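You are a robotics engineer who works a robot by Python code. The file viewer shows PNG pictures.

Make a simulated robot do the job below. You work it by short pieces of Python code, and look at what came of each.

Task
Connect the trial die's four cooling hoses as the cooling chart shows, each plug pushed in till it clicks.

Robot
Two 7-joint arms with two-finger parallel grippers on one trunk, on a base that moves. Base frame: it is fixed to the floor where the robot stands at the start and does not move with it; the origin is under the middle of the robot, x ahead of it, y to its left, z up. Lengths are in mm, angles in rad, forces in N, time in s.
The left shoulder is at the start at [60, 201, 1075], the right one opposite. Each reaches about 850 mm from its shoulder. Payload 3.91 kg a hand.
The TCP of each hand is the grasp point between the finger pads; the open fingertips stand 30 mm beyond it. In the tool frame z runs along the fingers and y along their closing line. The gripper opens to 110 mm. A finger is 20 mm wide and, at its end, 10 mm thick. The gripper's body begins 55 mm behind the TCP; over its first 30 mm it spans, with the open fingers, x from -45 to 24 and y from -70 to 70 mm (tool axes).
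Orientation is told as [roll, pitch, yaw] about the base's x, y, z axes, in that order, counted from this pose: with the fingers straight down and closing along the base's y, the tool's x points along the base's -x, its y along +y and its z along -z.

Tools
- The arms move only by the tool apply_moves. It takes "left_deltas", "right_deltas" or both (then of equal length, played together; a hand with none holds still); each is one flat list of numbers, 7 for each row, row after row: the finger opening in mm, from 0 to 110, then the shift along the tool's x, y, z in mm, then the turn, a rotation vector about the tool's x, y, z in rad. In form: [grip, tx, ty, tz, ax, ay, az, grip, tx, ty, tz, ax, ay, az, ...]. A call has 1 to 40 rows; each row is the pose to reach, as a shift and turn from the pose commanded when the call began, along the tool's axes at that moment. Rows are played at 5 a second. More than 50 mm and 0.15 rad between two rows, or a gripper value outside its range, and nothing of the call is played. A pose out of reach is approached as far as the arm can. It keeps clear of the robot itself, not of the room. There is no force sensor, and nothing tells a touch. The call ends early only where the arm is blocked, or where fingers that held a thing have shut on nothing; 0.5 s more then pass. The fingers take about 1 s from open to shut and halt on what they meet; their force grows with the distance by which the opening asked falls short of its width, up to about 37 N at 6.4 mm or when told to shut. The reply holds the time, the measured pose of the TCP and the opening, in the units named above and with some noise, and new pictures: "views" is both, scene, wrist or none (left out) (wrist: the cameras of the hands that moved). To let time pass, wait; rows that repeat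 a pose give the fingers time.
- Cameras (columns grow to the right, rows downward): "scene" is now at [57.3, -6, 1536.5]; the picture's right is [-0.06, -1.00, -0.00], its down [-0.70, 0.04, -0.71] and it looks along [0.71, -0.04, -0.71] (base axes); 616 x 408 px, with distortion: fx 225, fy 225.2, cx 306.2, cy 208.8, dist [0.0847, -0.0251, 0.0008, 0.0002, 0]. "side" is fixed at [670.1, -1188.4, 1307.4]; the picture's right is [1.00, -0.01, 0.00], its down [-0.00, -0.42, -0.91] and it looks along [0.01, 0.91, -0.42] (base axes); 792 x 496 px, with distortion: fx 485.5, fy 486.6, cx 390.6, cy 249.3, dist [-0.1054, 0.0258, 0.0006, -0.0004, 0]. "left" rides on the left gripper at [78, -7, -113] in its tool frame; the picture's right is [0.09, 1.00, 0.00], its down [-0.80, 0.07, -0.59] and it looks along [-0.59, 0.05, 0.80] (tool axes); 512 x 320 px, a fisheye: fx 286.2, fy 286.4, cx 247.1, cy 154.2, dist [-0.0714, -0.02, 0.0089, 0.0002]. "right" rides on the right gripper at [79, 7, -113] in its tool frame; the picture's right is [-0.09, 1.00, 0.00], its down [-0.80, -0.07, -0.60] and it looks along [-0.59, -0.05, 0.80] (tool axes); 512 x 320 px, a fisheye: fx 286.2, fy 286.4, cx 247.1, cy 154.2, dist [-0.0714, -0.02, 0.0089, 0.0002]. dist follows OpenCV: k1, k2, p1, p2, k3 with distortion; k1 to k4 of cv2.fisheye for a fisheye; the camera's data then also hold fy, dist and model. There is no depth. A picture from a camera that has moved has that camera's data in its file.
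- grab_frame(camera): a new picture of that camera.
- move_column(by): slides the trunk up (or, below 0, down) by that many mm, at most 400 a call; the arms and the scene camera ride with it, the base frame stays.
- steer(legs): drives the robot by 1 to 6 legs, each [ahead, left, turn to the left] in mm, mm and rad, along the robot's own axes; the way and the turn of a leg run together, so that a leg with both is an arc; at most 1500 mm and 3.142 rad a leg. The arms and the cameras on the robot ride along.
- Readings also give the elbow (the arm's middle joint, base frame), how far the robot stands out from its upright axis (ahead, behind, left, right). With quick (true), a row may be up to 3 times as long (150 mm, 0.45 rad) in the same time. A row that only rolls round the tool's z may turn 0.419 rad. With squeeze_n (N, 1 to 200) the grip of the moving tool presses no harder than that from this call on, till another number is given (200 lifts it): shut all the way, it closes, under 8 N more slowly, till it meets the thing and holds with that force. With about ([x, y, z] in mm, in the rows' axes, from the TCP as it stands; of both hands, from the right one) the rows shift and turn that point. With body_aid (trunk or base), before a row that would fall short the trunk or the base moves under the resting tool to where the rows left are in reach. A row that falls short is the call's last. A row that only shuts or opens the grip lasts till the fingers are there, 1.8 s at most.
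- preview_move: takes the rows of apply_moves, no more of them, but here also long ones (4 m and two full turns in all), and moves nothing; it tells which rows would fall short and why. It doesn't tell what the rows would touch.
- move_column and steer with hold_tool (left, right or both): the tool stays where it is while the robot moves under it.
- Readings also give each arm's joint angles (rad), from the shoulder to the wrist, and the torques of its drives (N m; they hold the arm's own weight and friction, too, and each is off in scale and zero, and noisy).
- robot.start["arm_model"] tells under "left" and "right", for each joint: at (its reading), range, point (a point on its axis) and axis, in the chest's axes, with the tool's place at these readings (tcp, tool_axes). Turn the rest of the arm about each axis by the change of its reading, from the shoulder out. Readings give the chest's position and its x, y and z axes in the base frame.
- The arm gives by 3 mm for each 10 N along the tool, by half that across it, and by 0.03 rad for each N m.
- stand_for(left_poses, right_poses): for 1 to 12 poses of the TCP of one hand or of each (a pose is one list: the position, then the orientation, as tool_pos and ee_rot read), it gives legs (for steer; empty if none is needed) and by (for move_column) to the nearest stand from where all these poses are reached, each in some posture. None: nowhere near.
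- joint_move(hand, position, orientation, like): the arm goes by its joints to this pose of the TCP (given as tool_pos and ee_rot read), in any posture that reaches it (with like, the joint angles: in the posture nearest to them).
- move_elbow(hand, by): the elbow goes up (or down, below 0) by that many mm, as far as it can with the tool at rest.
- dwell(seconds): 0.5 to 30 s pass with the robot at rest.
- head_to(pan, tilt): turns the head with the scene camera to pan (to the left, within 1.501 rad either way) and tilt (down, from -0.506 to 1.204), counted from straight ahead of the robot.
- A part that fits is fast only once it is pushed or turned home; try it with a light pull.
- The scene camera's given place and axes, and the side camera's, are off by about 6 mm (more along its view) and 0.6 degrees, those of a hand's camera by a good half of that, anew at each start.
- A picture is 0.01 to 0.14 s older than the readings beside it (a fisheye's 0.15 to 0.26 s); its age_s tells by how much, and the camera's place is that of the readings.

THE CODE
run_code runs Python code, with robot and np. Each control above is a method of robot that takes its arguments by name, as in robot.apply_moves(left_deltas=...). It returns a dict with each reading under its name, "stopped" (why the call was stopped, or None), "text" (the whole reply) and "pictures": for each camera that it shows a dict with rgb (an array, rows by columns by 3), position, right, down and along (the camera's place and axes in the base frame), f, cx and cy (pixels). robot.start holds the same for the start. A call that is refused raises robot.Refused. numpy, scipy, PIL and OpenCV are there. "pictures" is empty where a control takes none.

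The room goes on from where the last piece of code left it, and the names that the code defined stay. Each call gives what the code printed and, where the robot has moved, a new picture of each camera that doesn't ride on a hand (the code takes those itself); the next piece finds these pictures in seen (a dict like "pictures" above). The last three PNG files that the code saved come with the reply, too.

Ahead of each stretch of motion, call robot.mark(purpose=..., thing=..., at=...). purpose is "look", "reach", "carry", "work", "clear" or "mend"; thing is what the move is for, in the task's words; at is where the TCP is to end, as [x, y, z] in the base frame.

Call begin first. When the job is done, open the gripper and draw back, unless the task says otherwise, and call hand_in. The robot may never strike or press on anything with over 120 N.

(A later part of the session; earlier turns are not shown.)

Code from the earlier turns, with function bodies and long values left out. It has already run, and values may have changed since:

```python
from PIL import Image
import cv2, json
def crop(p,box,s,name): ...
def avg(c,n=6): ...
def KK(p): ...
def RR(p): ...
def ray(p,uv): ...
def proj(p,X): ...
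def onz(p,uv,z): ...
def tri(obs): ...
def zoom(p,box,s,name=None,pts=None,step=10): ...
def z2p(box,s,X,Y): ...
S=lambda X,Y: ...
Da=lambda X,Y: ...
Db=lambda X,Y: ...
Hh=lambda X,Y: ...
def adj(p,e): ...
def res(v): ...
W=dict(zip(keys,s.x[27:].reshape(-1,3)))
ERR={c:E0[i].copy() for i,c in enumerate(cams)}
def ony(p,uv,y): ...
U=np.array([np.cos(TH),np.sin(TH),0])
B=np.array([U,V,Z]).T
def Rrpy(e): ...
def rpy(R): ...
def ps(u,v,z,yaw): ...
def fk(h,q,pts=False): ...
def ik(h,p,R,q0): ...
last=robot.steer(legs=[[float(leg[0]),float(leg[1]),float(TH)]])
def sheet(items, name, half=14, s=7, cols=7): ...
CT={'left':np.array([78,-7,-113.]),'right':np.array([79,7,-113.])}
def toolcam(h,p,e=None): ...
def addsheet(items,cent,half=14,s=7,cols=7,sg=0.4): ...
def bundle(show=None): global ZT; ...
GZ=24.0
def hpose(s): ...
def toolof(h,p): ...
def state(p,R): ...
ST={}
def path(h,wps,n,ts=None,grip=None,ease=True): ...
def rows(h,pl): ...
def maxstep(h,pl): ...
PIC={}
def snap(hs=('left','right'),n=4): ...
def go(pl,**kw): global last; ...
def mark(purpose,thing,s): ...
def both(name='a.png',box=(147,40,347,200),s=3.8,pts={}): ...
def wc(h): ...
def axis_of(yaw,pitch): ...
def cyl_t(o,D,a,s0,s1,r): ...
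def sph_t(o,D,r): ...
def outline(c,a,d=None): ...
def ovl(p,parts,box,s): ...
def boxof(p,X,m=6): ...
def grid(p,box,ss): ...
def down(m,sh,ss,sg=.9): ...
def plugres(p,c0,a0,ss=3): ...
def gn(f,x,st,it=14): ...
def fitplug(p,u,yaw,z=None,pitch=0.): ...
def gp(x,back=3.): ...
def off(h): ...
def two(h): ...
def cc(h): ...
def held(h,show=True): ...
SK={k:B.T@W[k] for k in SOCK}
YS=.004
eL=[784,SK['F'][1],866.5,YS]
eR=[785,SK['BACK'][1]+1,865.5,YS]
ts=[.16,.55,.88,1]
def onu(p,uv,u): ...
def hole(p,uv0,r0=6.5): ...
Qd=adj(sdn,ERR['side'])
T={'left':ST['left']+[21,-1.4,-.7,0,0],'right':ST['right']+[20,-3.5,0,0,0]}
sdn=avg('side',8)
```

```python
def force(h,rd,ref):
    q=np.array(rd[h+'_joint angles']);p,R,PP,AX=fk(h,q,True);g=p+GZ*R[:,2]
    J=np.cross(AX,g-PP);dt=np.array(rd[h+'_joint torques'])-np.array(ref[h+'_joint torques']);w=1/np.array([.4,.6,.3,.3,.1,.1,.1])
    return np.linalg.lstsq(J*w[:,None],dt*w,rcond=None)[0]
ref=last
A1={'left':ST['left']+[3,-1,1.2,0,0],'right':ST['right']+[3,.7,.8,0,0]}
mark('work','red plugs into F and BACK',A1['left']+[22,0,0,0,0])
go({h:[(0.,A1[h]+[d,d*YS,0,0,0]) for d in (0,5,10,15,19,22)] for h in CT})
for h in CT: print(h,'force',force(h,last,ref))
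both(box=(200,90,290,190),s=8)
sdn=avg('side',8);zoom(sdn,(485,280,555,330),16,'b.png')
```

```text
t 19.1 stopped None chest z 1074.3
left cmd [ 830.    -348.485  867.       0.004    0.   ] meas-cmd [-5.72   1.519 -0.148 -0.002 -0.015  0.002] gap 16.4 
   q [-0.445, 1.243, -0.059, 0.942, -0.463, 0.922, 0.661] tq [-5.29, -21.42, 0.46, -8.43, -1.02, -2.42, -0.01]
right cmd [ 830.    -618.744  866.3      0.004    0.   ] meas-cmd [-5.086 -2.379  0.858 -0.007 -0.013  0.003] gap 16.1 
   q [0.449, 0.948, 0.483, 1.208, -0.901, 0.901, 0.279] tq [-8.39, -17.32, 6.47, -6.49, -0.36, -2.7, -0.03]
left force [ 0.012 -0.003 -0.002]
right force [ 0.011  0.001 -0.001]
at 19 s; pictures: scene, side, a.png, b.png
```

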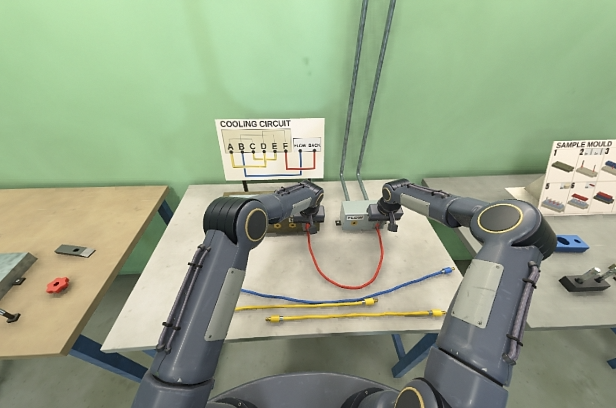

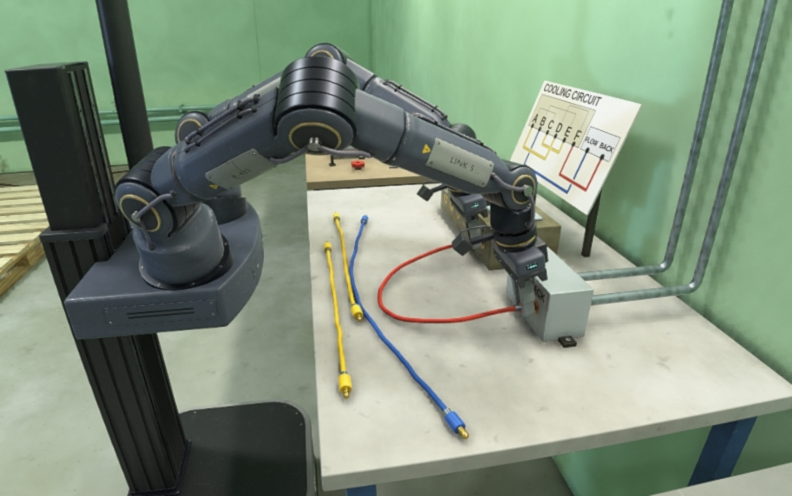

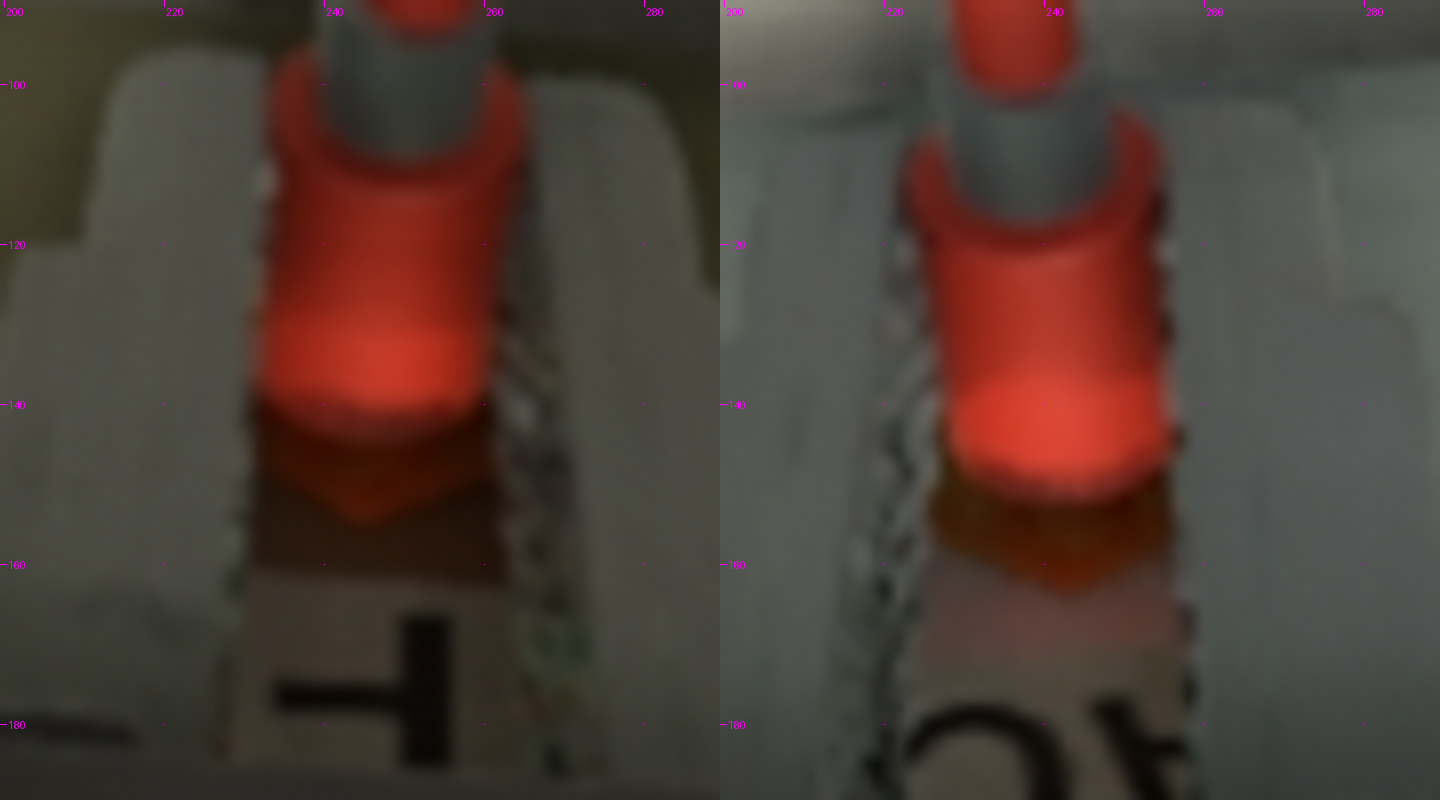

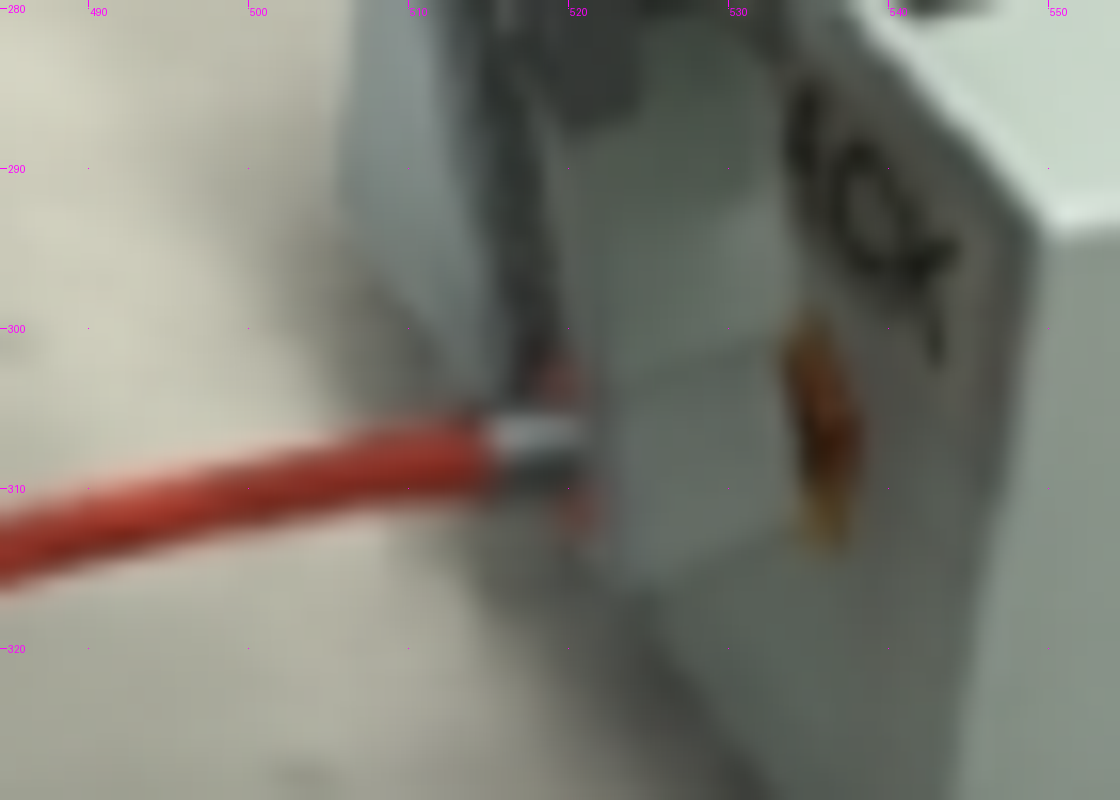

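```python
mark('work','red plugs into F and BACK',ST['left']+[6,0,0,0,0])
go({h:[(0.,ST[h]+[d,0,0,0,d*.002]) for d in (3,6)] for h in CT})
for h in CT: print(h,'force',1000*force(h,last,ref))
def look(name='a.png',box=(200,90,290,190),s=8,gain=None):
    ims=[]
    for h in CT:
        a=PIC[h]['rgb'].astype(float);g=gain or min(2.5,110/a[box[1]:box[3],box[0]:box[2]].mean())
        ims.append(zoom(np.clip(a*g,0,255).astype(np.uint8),box,s))
    Image.fromarray(np.hstack(ims)).save(name)
look()
sdn=avg('side',8);zoom(sdn,(485,280,555,330),16,'b.png')
```

```text
t 19.8 stopped None chest z 1074.7
left cmd [ 836.    -348.485  867.       0.004    0.012] meas-cmd [-9.877  0.156 -0.421 -0.002 -0.026  0.005] gap 16.4 
   q [-0.443, 1.253, -0.059, 0.923, -0.461, 0.93, 0.656] tq [-4.6, -24.29, -0.24, -11.53, -1.71, -4.22, -0.01]
right cmd [ 836.    -618.744  866.3      0.004    0.012] meas-cmd [-10.603  -2.323   0.273  -0.007  -0.025  -0.001] gap 16.1 
   q [0.442, 0.955, 0.48, 1.196, -0.901, 0.904, 0.279] tq [-10.04, -18.17, 7.76, -9.1, -0.62, -4.06, -0.08]
left force [20.248 -4.112 -1.512]
right force [17.378  1.519 -0.12 ]
at 20 s; pictures: scene, side, a.png, b.png
```

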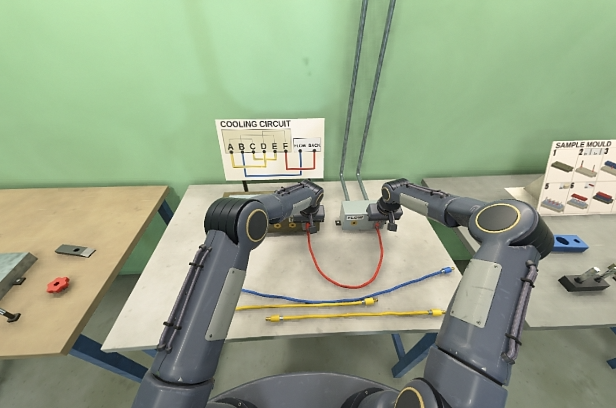

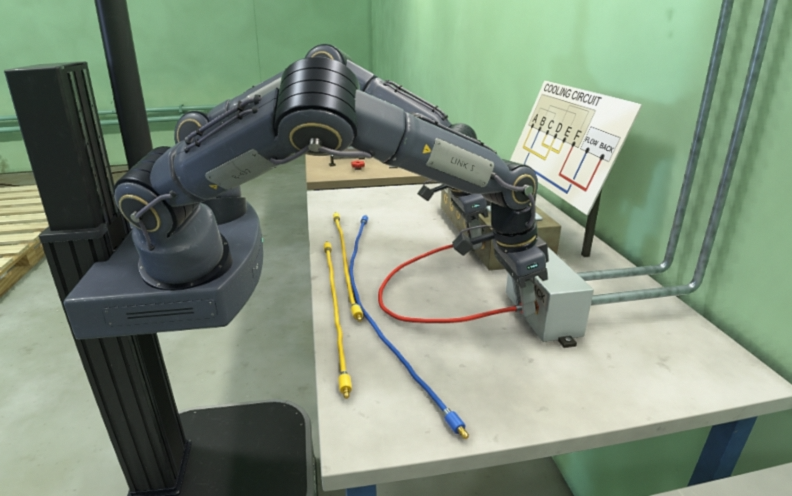

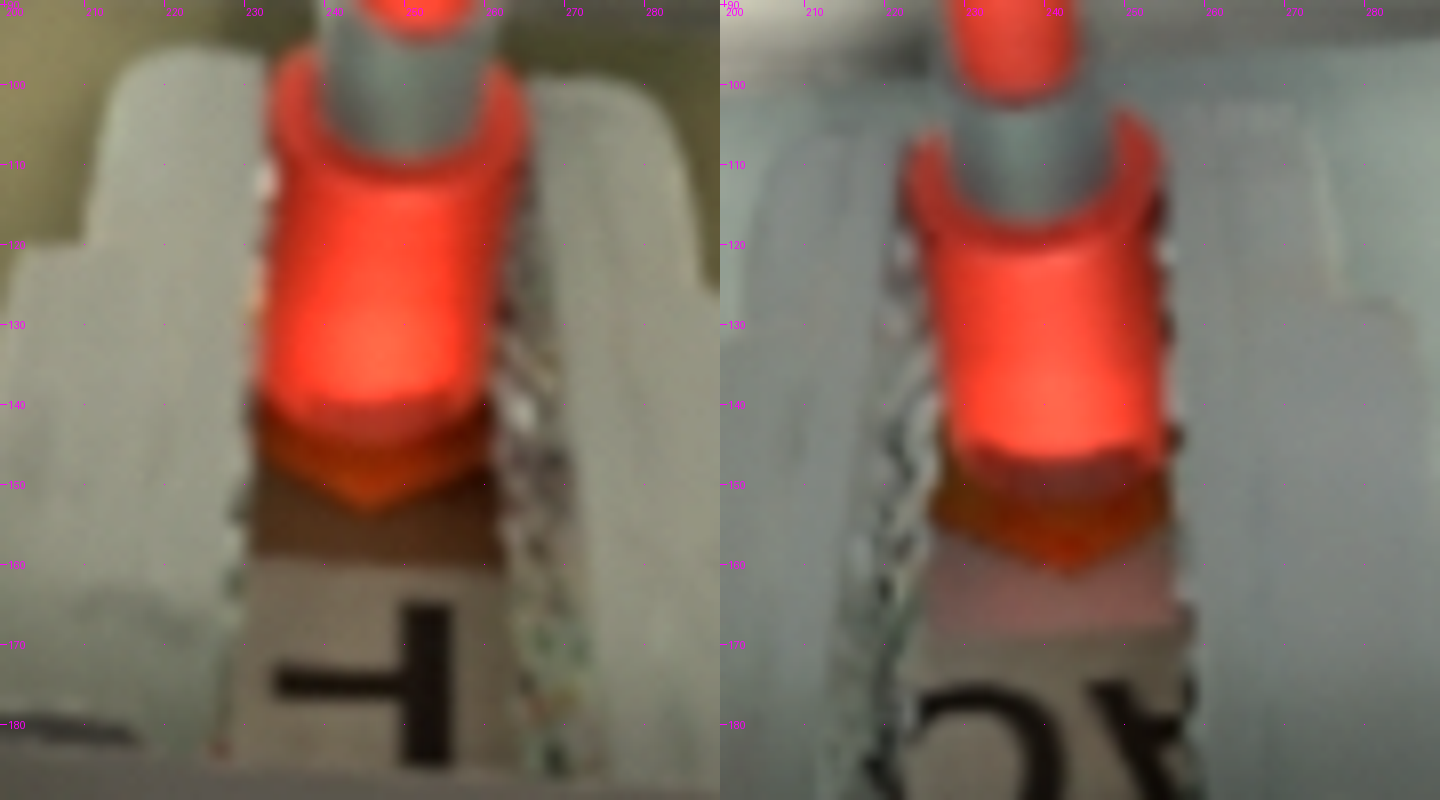

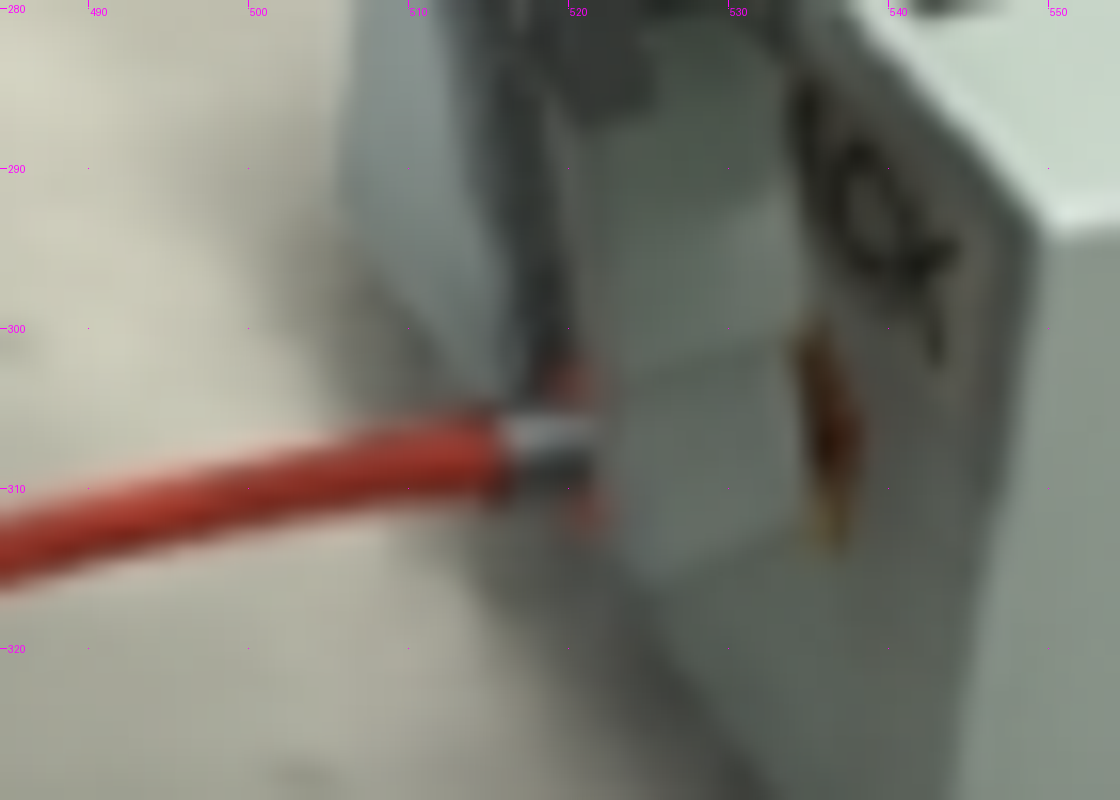

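```python
mark('work','red plugs into F and BACK',ST['left']+[6,0,0,0,0])
go({h:[(0.,ST[h]+[d,0,0,0,d*.0025]) for d in (3,6)] for h in CT})
for h in CT: print(h,'force',1000*force(h,last,ref))
look()
sdn=avg('side',8);zoom(sdn,(485,280,555,330),16,'b.png')
```

```text
t 20.7 stopped None chest z 1074.2
left cmd [ 842.    -348.485  867.       0.004    0.027] meas-cmd [-14.446   0.317   0.141  -0.004  -0.039   0.009] gap 16.4 
   q [-0.443, 1.265, -0.061, 0.904, -0.461, 0.939, 0.653] tq [-4.78, -25.77, -1.09, -14.08, -2.46, -5.89, 0.08]
right cmd [ 842.    -618.744  866.3      0.004    0.027] meas-cmd [-14.749  -1.342  -0.451  -0.002  -0.039   0.002] gap 16.1 
   q [0.442, 0.963, 0.482, 1.182, -0.897, 0.908, 0.267] tq [-11.63, -20.35, 9.74, -11.78, -1.04, -6.23, -0.12]
left force [28.467 -5.686 -1.98 ]
right force [27.015  1.71   0.758]
at 21 s; pictures: scene, side, a.png, b.png
```

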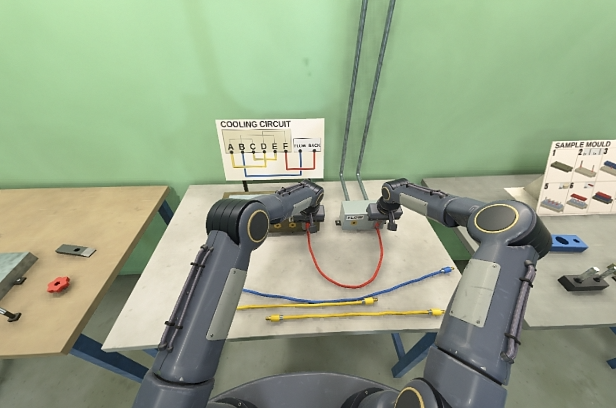

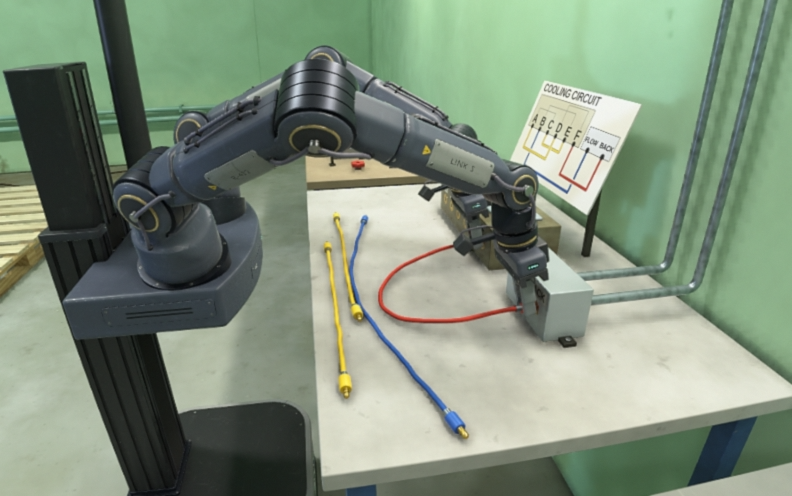

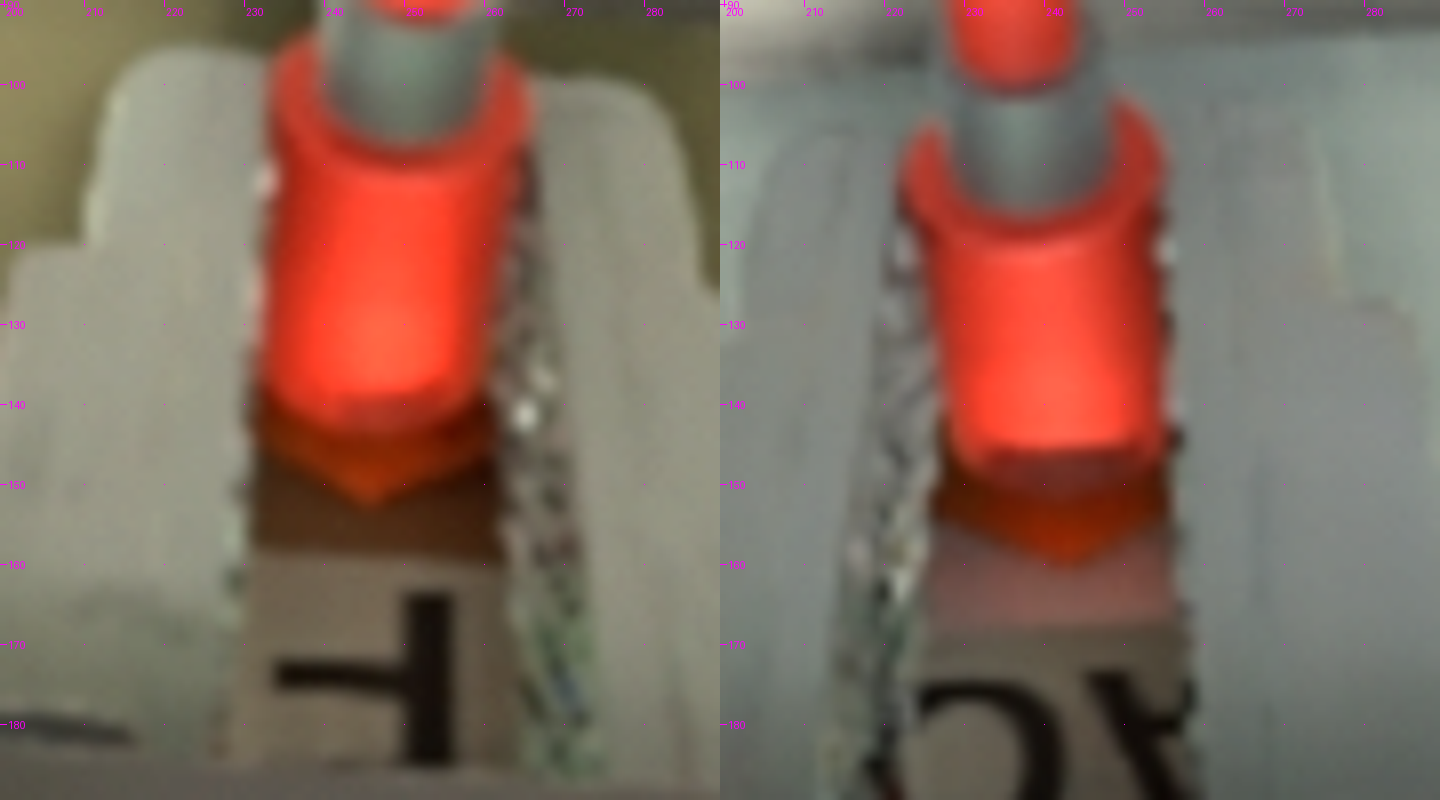

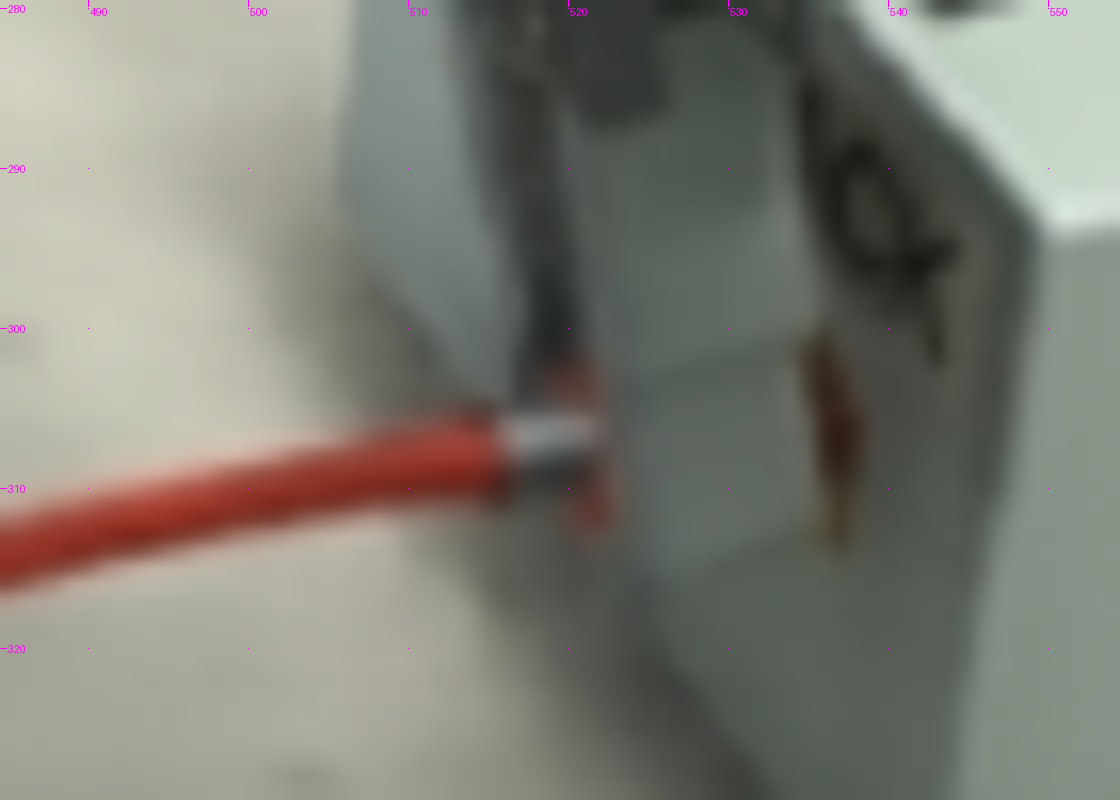

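```python
T={h:np.r_[822,ST[h][1:4],0] for h in CT}
mark('work','red plugs, light pull',T['left'])
go({h:path(h,[T[h]],4) for h in CT})
for h in CT: print(h,'force',1000*force(h,last,ref))
look()
sdn=avg('side',8);zoom(sdn,(485,280,555,330),16,'b.png')
scn=avg('scene',6);Qd=adj(sdn,ERR['side']);Qc=adj(scn,ERR['scene'])
Image.fromarray(np.hstack([zoom(sdn,(320,200,390,270),10),zoom(sdn,(420,385,490,455),10)])).save('c.png')
```

```text
t 21.7 stopped None chest z 1074.3
left cmd [ 822.    -348.485  867.       0.004    0.   ] meas-cmd [ 4.514  0.01  -0.213 -0.002  0.002  0.002] gap 16.4 
   q [-0.457, 1.225, -0.072, 0.983, -0.469, 0.885, 0.682] tq [-8.14, -19.04, 2.34, -3.54, 0.41, 0.55, 0.11]
right cmd [ 822.    -618.744  866.3      0.004    0.   ] meas-cmd [ 5.251 -0.926 -1.247  0.     0.005 -0.003] gap 16.1 
   q [0.45, 0.925, 0.471, 1.248, -0.909, 0.86, 0.297] tq [-6.24, -16.45, 5.19, -1.38, 0.66, 0.75, -0.14]
left force [-4.989 -0.936  1.257]
right force [-6.625  2.776  1.956]
at 22 s; pictures: scene, side, a.png, b.png, c.png
```

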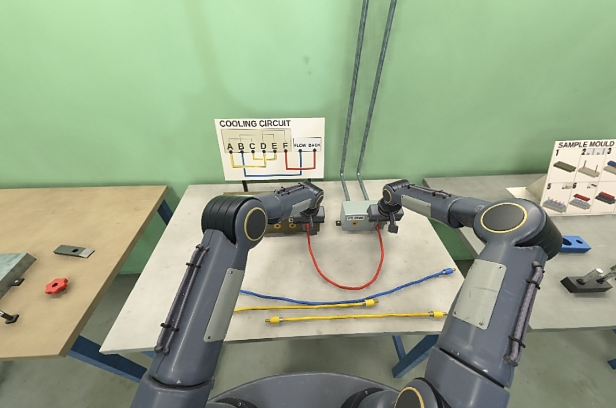

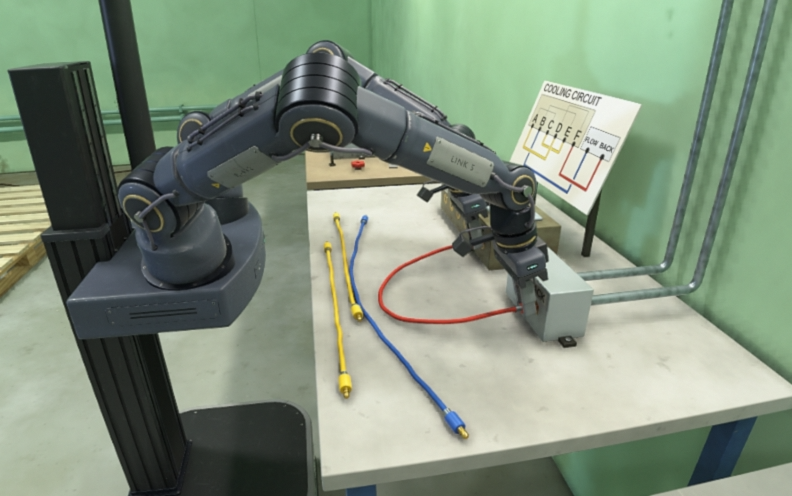

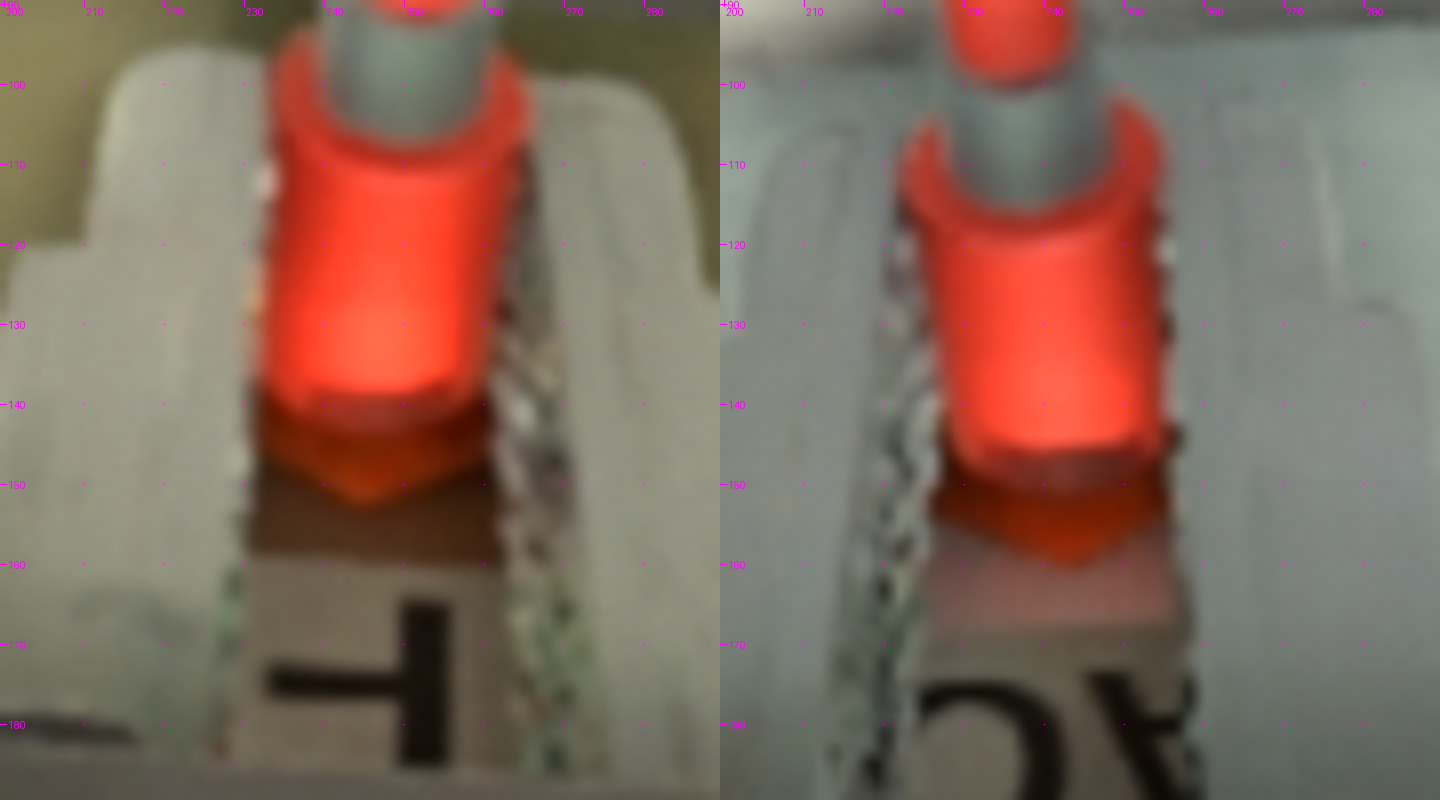

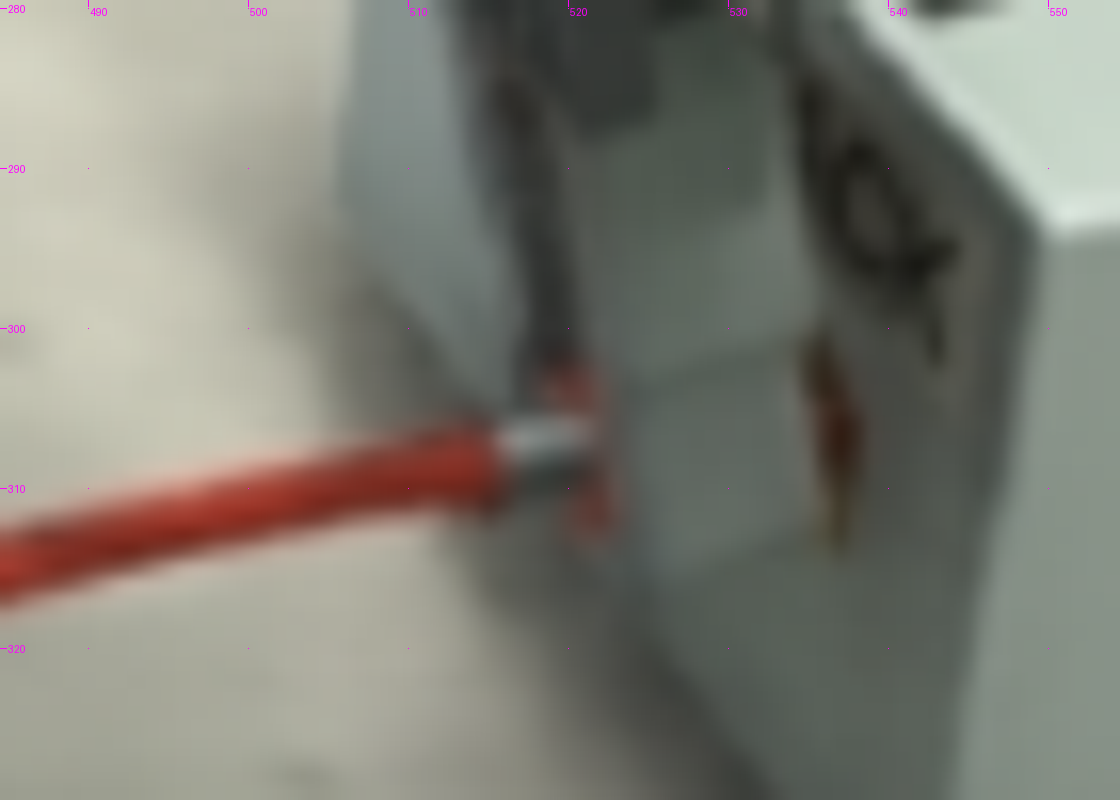

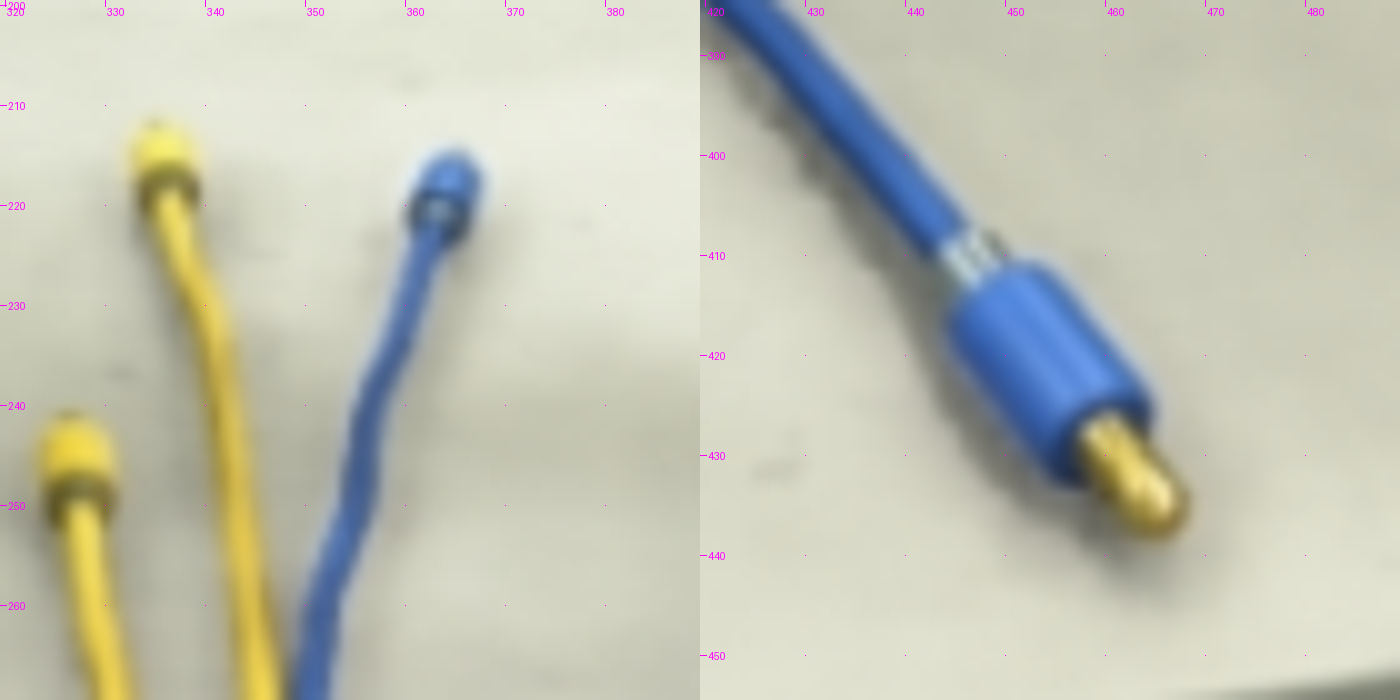

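```python
def sideplug(c,b,Q=None):
    Q=Q or Qd;a=B.T@onz(Q,c,829.3);bb=B.T@onz(Q,b,828);return np.array([a[0],a[1],829.2,np.arctan2(a[1]-bb[1],a[0]-bb[0])])
PL={'left':sideplug((364.1,218.7),(361.5,226)),'right':sideplug((454.5,421.8),(440,403))};print(PL)
def release(hs,thing,u=826.,g=38.):
    T={h:np.r_[u,ST[h][1:]] for h in hs};mark('clear',thing,T[hs[0]])
    go({h:[(0.,T[h]),(g,T[h])] for h in hs})
def hover(x,dz=40): return gp(x,10)+[0,0,dz,0,0]
release(['left','right'],'red hose plugs')
HV={h:hover(PL[h]) for h in CT}
mark('reach','blue hose plugs',HV['left'])
go({'left':path('left',[[812,-347,900,.03],[720,-215,915,.68],HV['left']],19,[.17,.57,1],grip=([0,.2,.6,1],[38,38,44,44])),
    'right':path('right',[[812,-620,900,-.03],[725,-715,915,-.66],HV['right']],19,[.17,.57,1],grip=([0,.2,.6,1],[38,38,44,44]))})
def locate(h):
    p=cc(h);x=PL[h].copy()
    for i in range(2): x,e=fitplug(p,x[:3],x[3])
    f=plugres(p,B@x[:3],axis_of(x[3],0));x2,e2=gn(lambda x:f(B@x[:3],axis_of(x[3],0)),x,[.3,.3,.3,.02])
    print(h,'plug',x,round(e,4),'free z',x2,round(e2,4));PL[h]=x
    return ovl(p,outline(B@x[:3],axis_of(x[3],0)),(180,40,310,160),5.5)
Image.fromarray(np.hstack([locate(h) for h in CT])).save('a.png')
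```

```text
{'left': array([609.778, -77.75 , 829.2  ,   1.313]), 'right': array([ 641.948, -818.36 ,  829.2  ,   -1.333])}
t 22.7 stopped None chest z 1074.7
left cmd [ 826.    -348.485  867.       0.004    0.   ] meas-cmd [-0.749  0.209 -0.808 -0.002  0.     0.002] gap 38.4 
   q [-0.457, 1.23, -0.072, 0.97, -0.468, 0.892, 0.679] tq [-6.16, -19.04, 1.18, -5.19, -0.1, -0.05, 0.04]
right cmd [ 826.    -618.744  866.3      0.004    0.   ] meas-cmd [-0.095 -1.512  0.298  0.    -0.002 -0.003] gap 38.1 
   q [0.445, 0.934, 0.473, 1.23, -0.901, 0.878, 0.288] tq [-5.35, -16.87, 4.78, -4.43, -0.02, -0.18, -0.09]
Traceback (most recent call last):
  File "code26", line 11, in <module>
    go({'left':path('left',[[812,-347,900,.03],[720,-215,915,.68],HV['left']],19,[.17,.57,1],grip=([0,.2,.6,1],[38,38,44,44])),
    ~~^^^^^^^^^^^^^^^^^^^^^^^^^^^^^^^^^^^^^^^^^^^^^^^^^^^^^^^^^^^^^^^^^^^^^^^^^^^^^^^^^^^^^^^^^^^^^^^^^^^^^^^^^^^^^^^^^^^^^^^^^
  File "code13", line 38, in go
    m=maxstep(h,pl[h]);assert m[0]<50 and m[1]<.15,(h,m)
                              ^^^^^^^^^^^^^^^^^^^^
AssertionError: ('left', (np.float64(40.70457705504022), 0.17004320100944484))
at 23 s; pictures: scene, side
```

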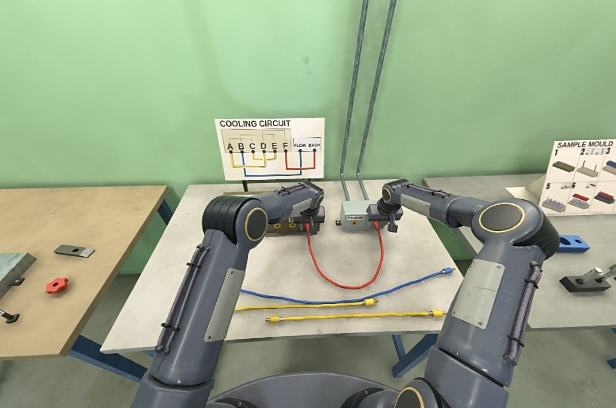

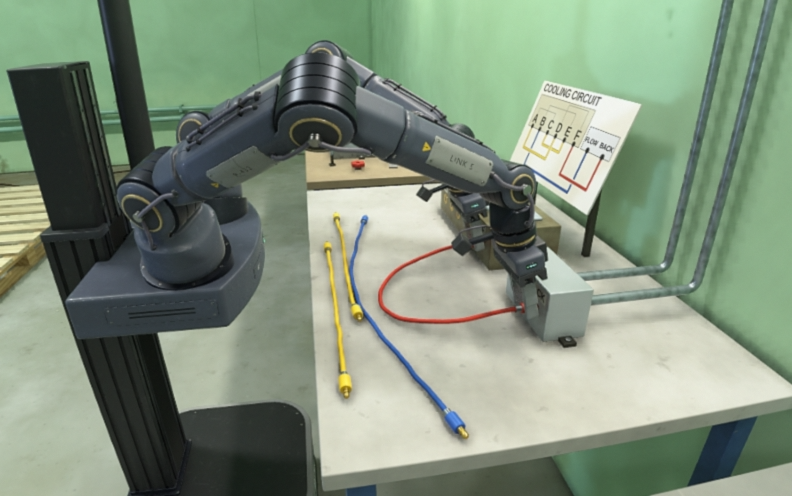

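```python
def fly(wp,ts=None,grip=None,n=3,**kw):
    while True:
        pl={h:path(h,wp[h],n,ts[h] if isinstance(ts,dict) else ts,grip.get(h) if isinstance(grip,dict) else grip) for h in wp}
        if all(maxstep(h,pl[h])[0]<44 and maxstep(h,pl[h])[1]<.14 for h in pl): break
        n+=1
    print('rows',n);go(pl,**kw)
def locate(h):
    p=cc(h);x=PL[h].copy()
    for i in range(3): x,e=fitplug(p,x[:3],x[3])
    f=plugres(p,B@x[:3],axis_of(x[3],0));x2,e2=gn(lambda x:f(B@x[:3],axis_of(x[3],0)),x,[.3,.3,.3,.02])
    print(h,'plug',x,round(e,4),'free z',x2,round(e2,4));PL[h]=x
    return ovl(p,outline(B@x[:3],axis_of(x[3],0)),(180,40,310,160),5.5)
look('b.png')
mark('reach','blue hose plugs',HV['left'])
fly({'left':[[812,-347,900,.03],[720,-215,915,.68],HV['left']],'right':[[812,-620,900,-.03],[725,-715,915,-.66],HV['right']]},[.14,.57,1],([0,.2,.6,1],[38,38,44,44]))
Image.fromarray(np.hstack([locate(h) for h in CT])).save('a.png')
```

```text
rows 22
t 27.5 stopped None chest z 1074.2
left cmd [607.228 -87.419 869.2     1.313   0.   ] meas-cmd [ 0.758 -0.888  1.316  0.001  0.001 -0.003] gap 44.5 
   q [-0.625, 0.731, -0.635, 2.007, -0.391, 0.545, 1.763] tq [-4.41, -10.02, -0.14, -3.3, -0.19, 0.28, -0.01]
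right cmd [ 639.59  -808.642  869.2     -1.333    0.   ] meas-cmd [-1.168 -0.385  0.269 -0.003  0.001 -0.002] gap 44.8 
   q [0.606, 0.583, 0.101, 1.621, -0.857, 0.742, 1.389] tq [-4.04, -15.07, 2.46, -4.33, -0.2, 0.01, -0.11]
left plug [610.949 -76.159 829.2     1.302] 0.019 free z [611.156 -75.2   828.048   1.302] 0.0187
right plug [ 643.381 -818.623  829.2     -1.308] 0.0184 free z [ 643.381 -818.623  829.2     -1.308] 0.0184
at 27 s; pictures: scene, side, b.png, a.png
```

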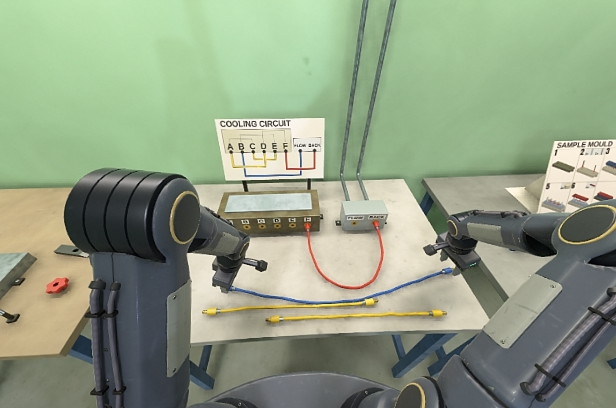

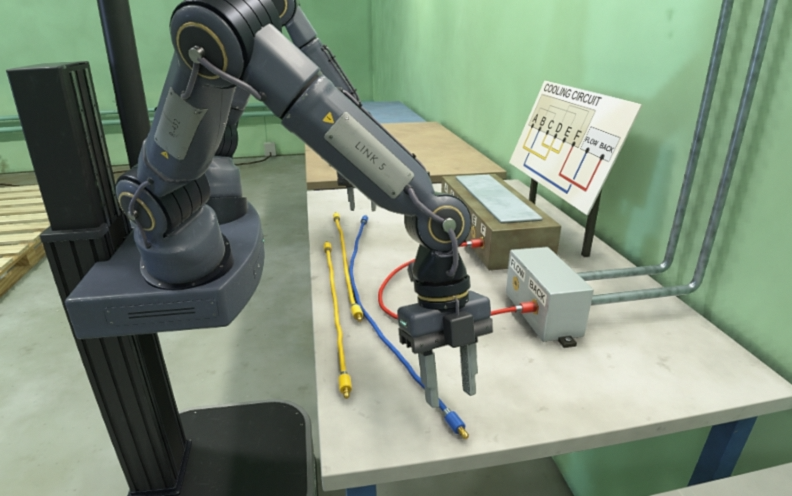

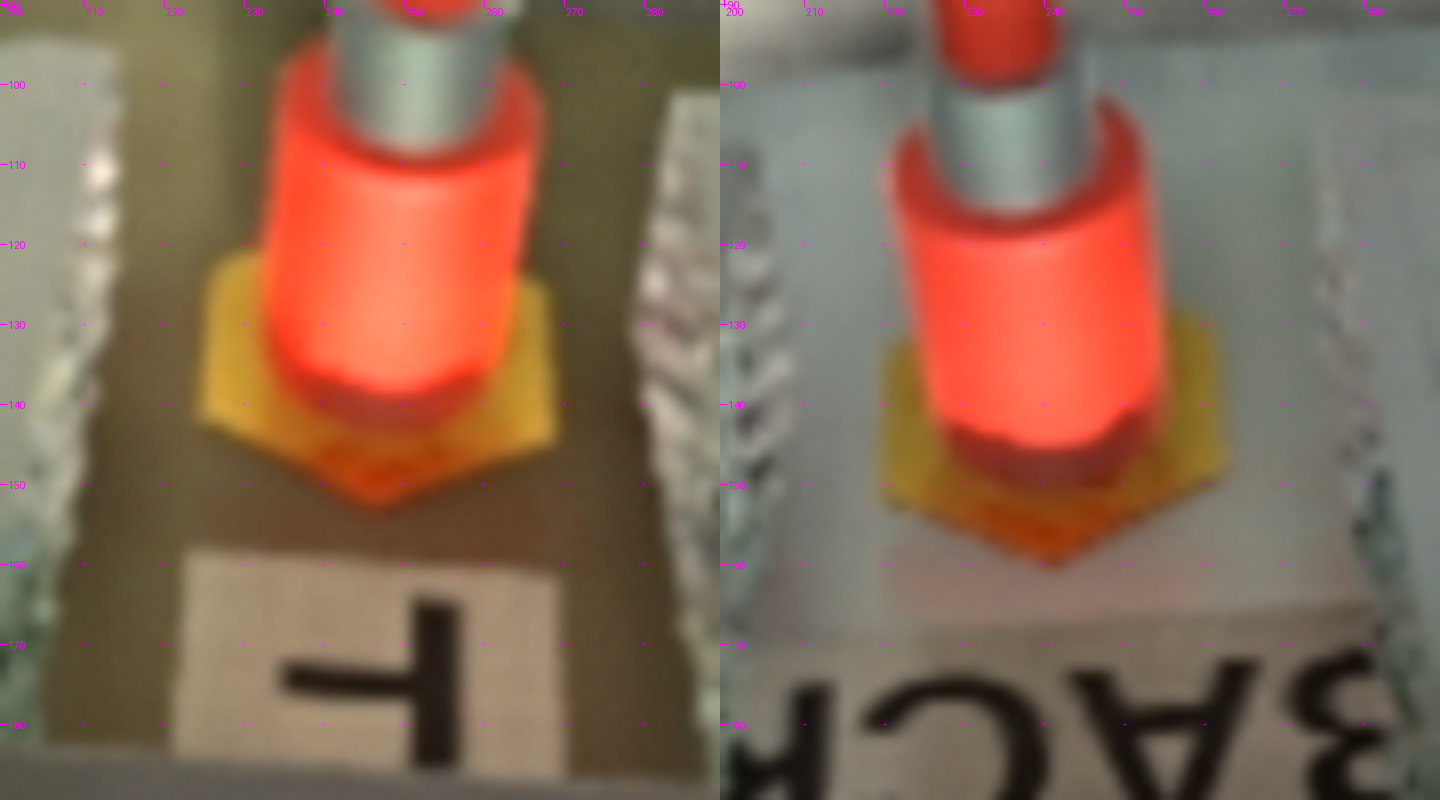

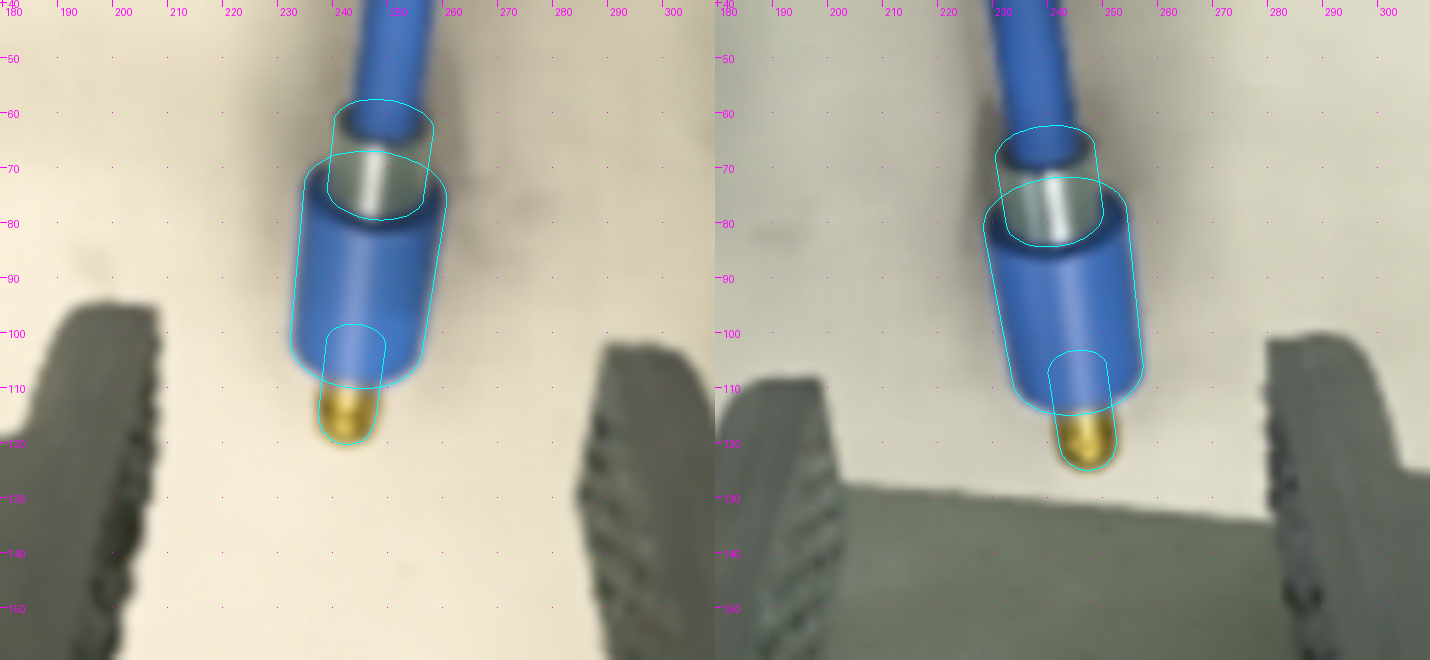

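```python
PL['left']=np.array([611.1,-75.4,828.3,1.302])
def grasp(thing,dz={'left':1.4,'right':1.1},hs=('left','right')):
    T={h:gp(PL[h],3.2)+[0,0,dz[h],0,0] for h in hs};mark('reach',thing,T[hs[0]])
    go({h:path(h,[T[h]],5,grip=32)+[(28.,T[h]),(0.,T[h])] for h in hs})
    Image.fromarray(np.hstack([ovl(cc(h),held(h),(200,75,290,175),8) for h in hs])).save('a.png')
grasp('blue hose plugs')
```

```text
t 30.0 stopped None chest z 1073.7
left cmd [610.25  -78.485 829.7     1.302   0.   ] meas-cmd [-0.053 -0.727  0.481 -0.002  0.002  0.002] gap 16.5 
   q [-0.555, 0.841, -0.623, 1.998, -0.389, 0.428, 1.754] tq [-4.41, -11.48, -0.59, -2.47, -0.12, 0.14, 0.04]
right cmd [ 642.549 -815.533  830.3     -1.308    0.   ] meas-cmd [-1.075 -0.478 -0.717 -0.003 -0.005 -0.001] gap 16.2 
   q [0.637, 0.67, 0.094, 1.597, -0.906, 0.672, 1.403] tq [-4.22, -14.82, 2.4, -3.58, -0.1, -0.04, -0.02]
left plug in grip: ahead,left,up [ 3.295  0.429 -1.511] dyaw,dpitch [0.002 0.007] tip [618.484 -46.774 828.392] e 0.0226
right plug in grip: ahead,left,up [ 5.138 -0.342 -2.267] dyaw,dpitch [-0.008  0.024] tip [ 650.984 -849.088  828.752] e 0.0246
at 30 s; pictures: scene, side, a.png
```

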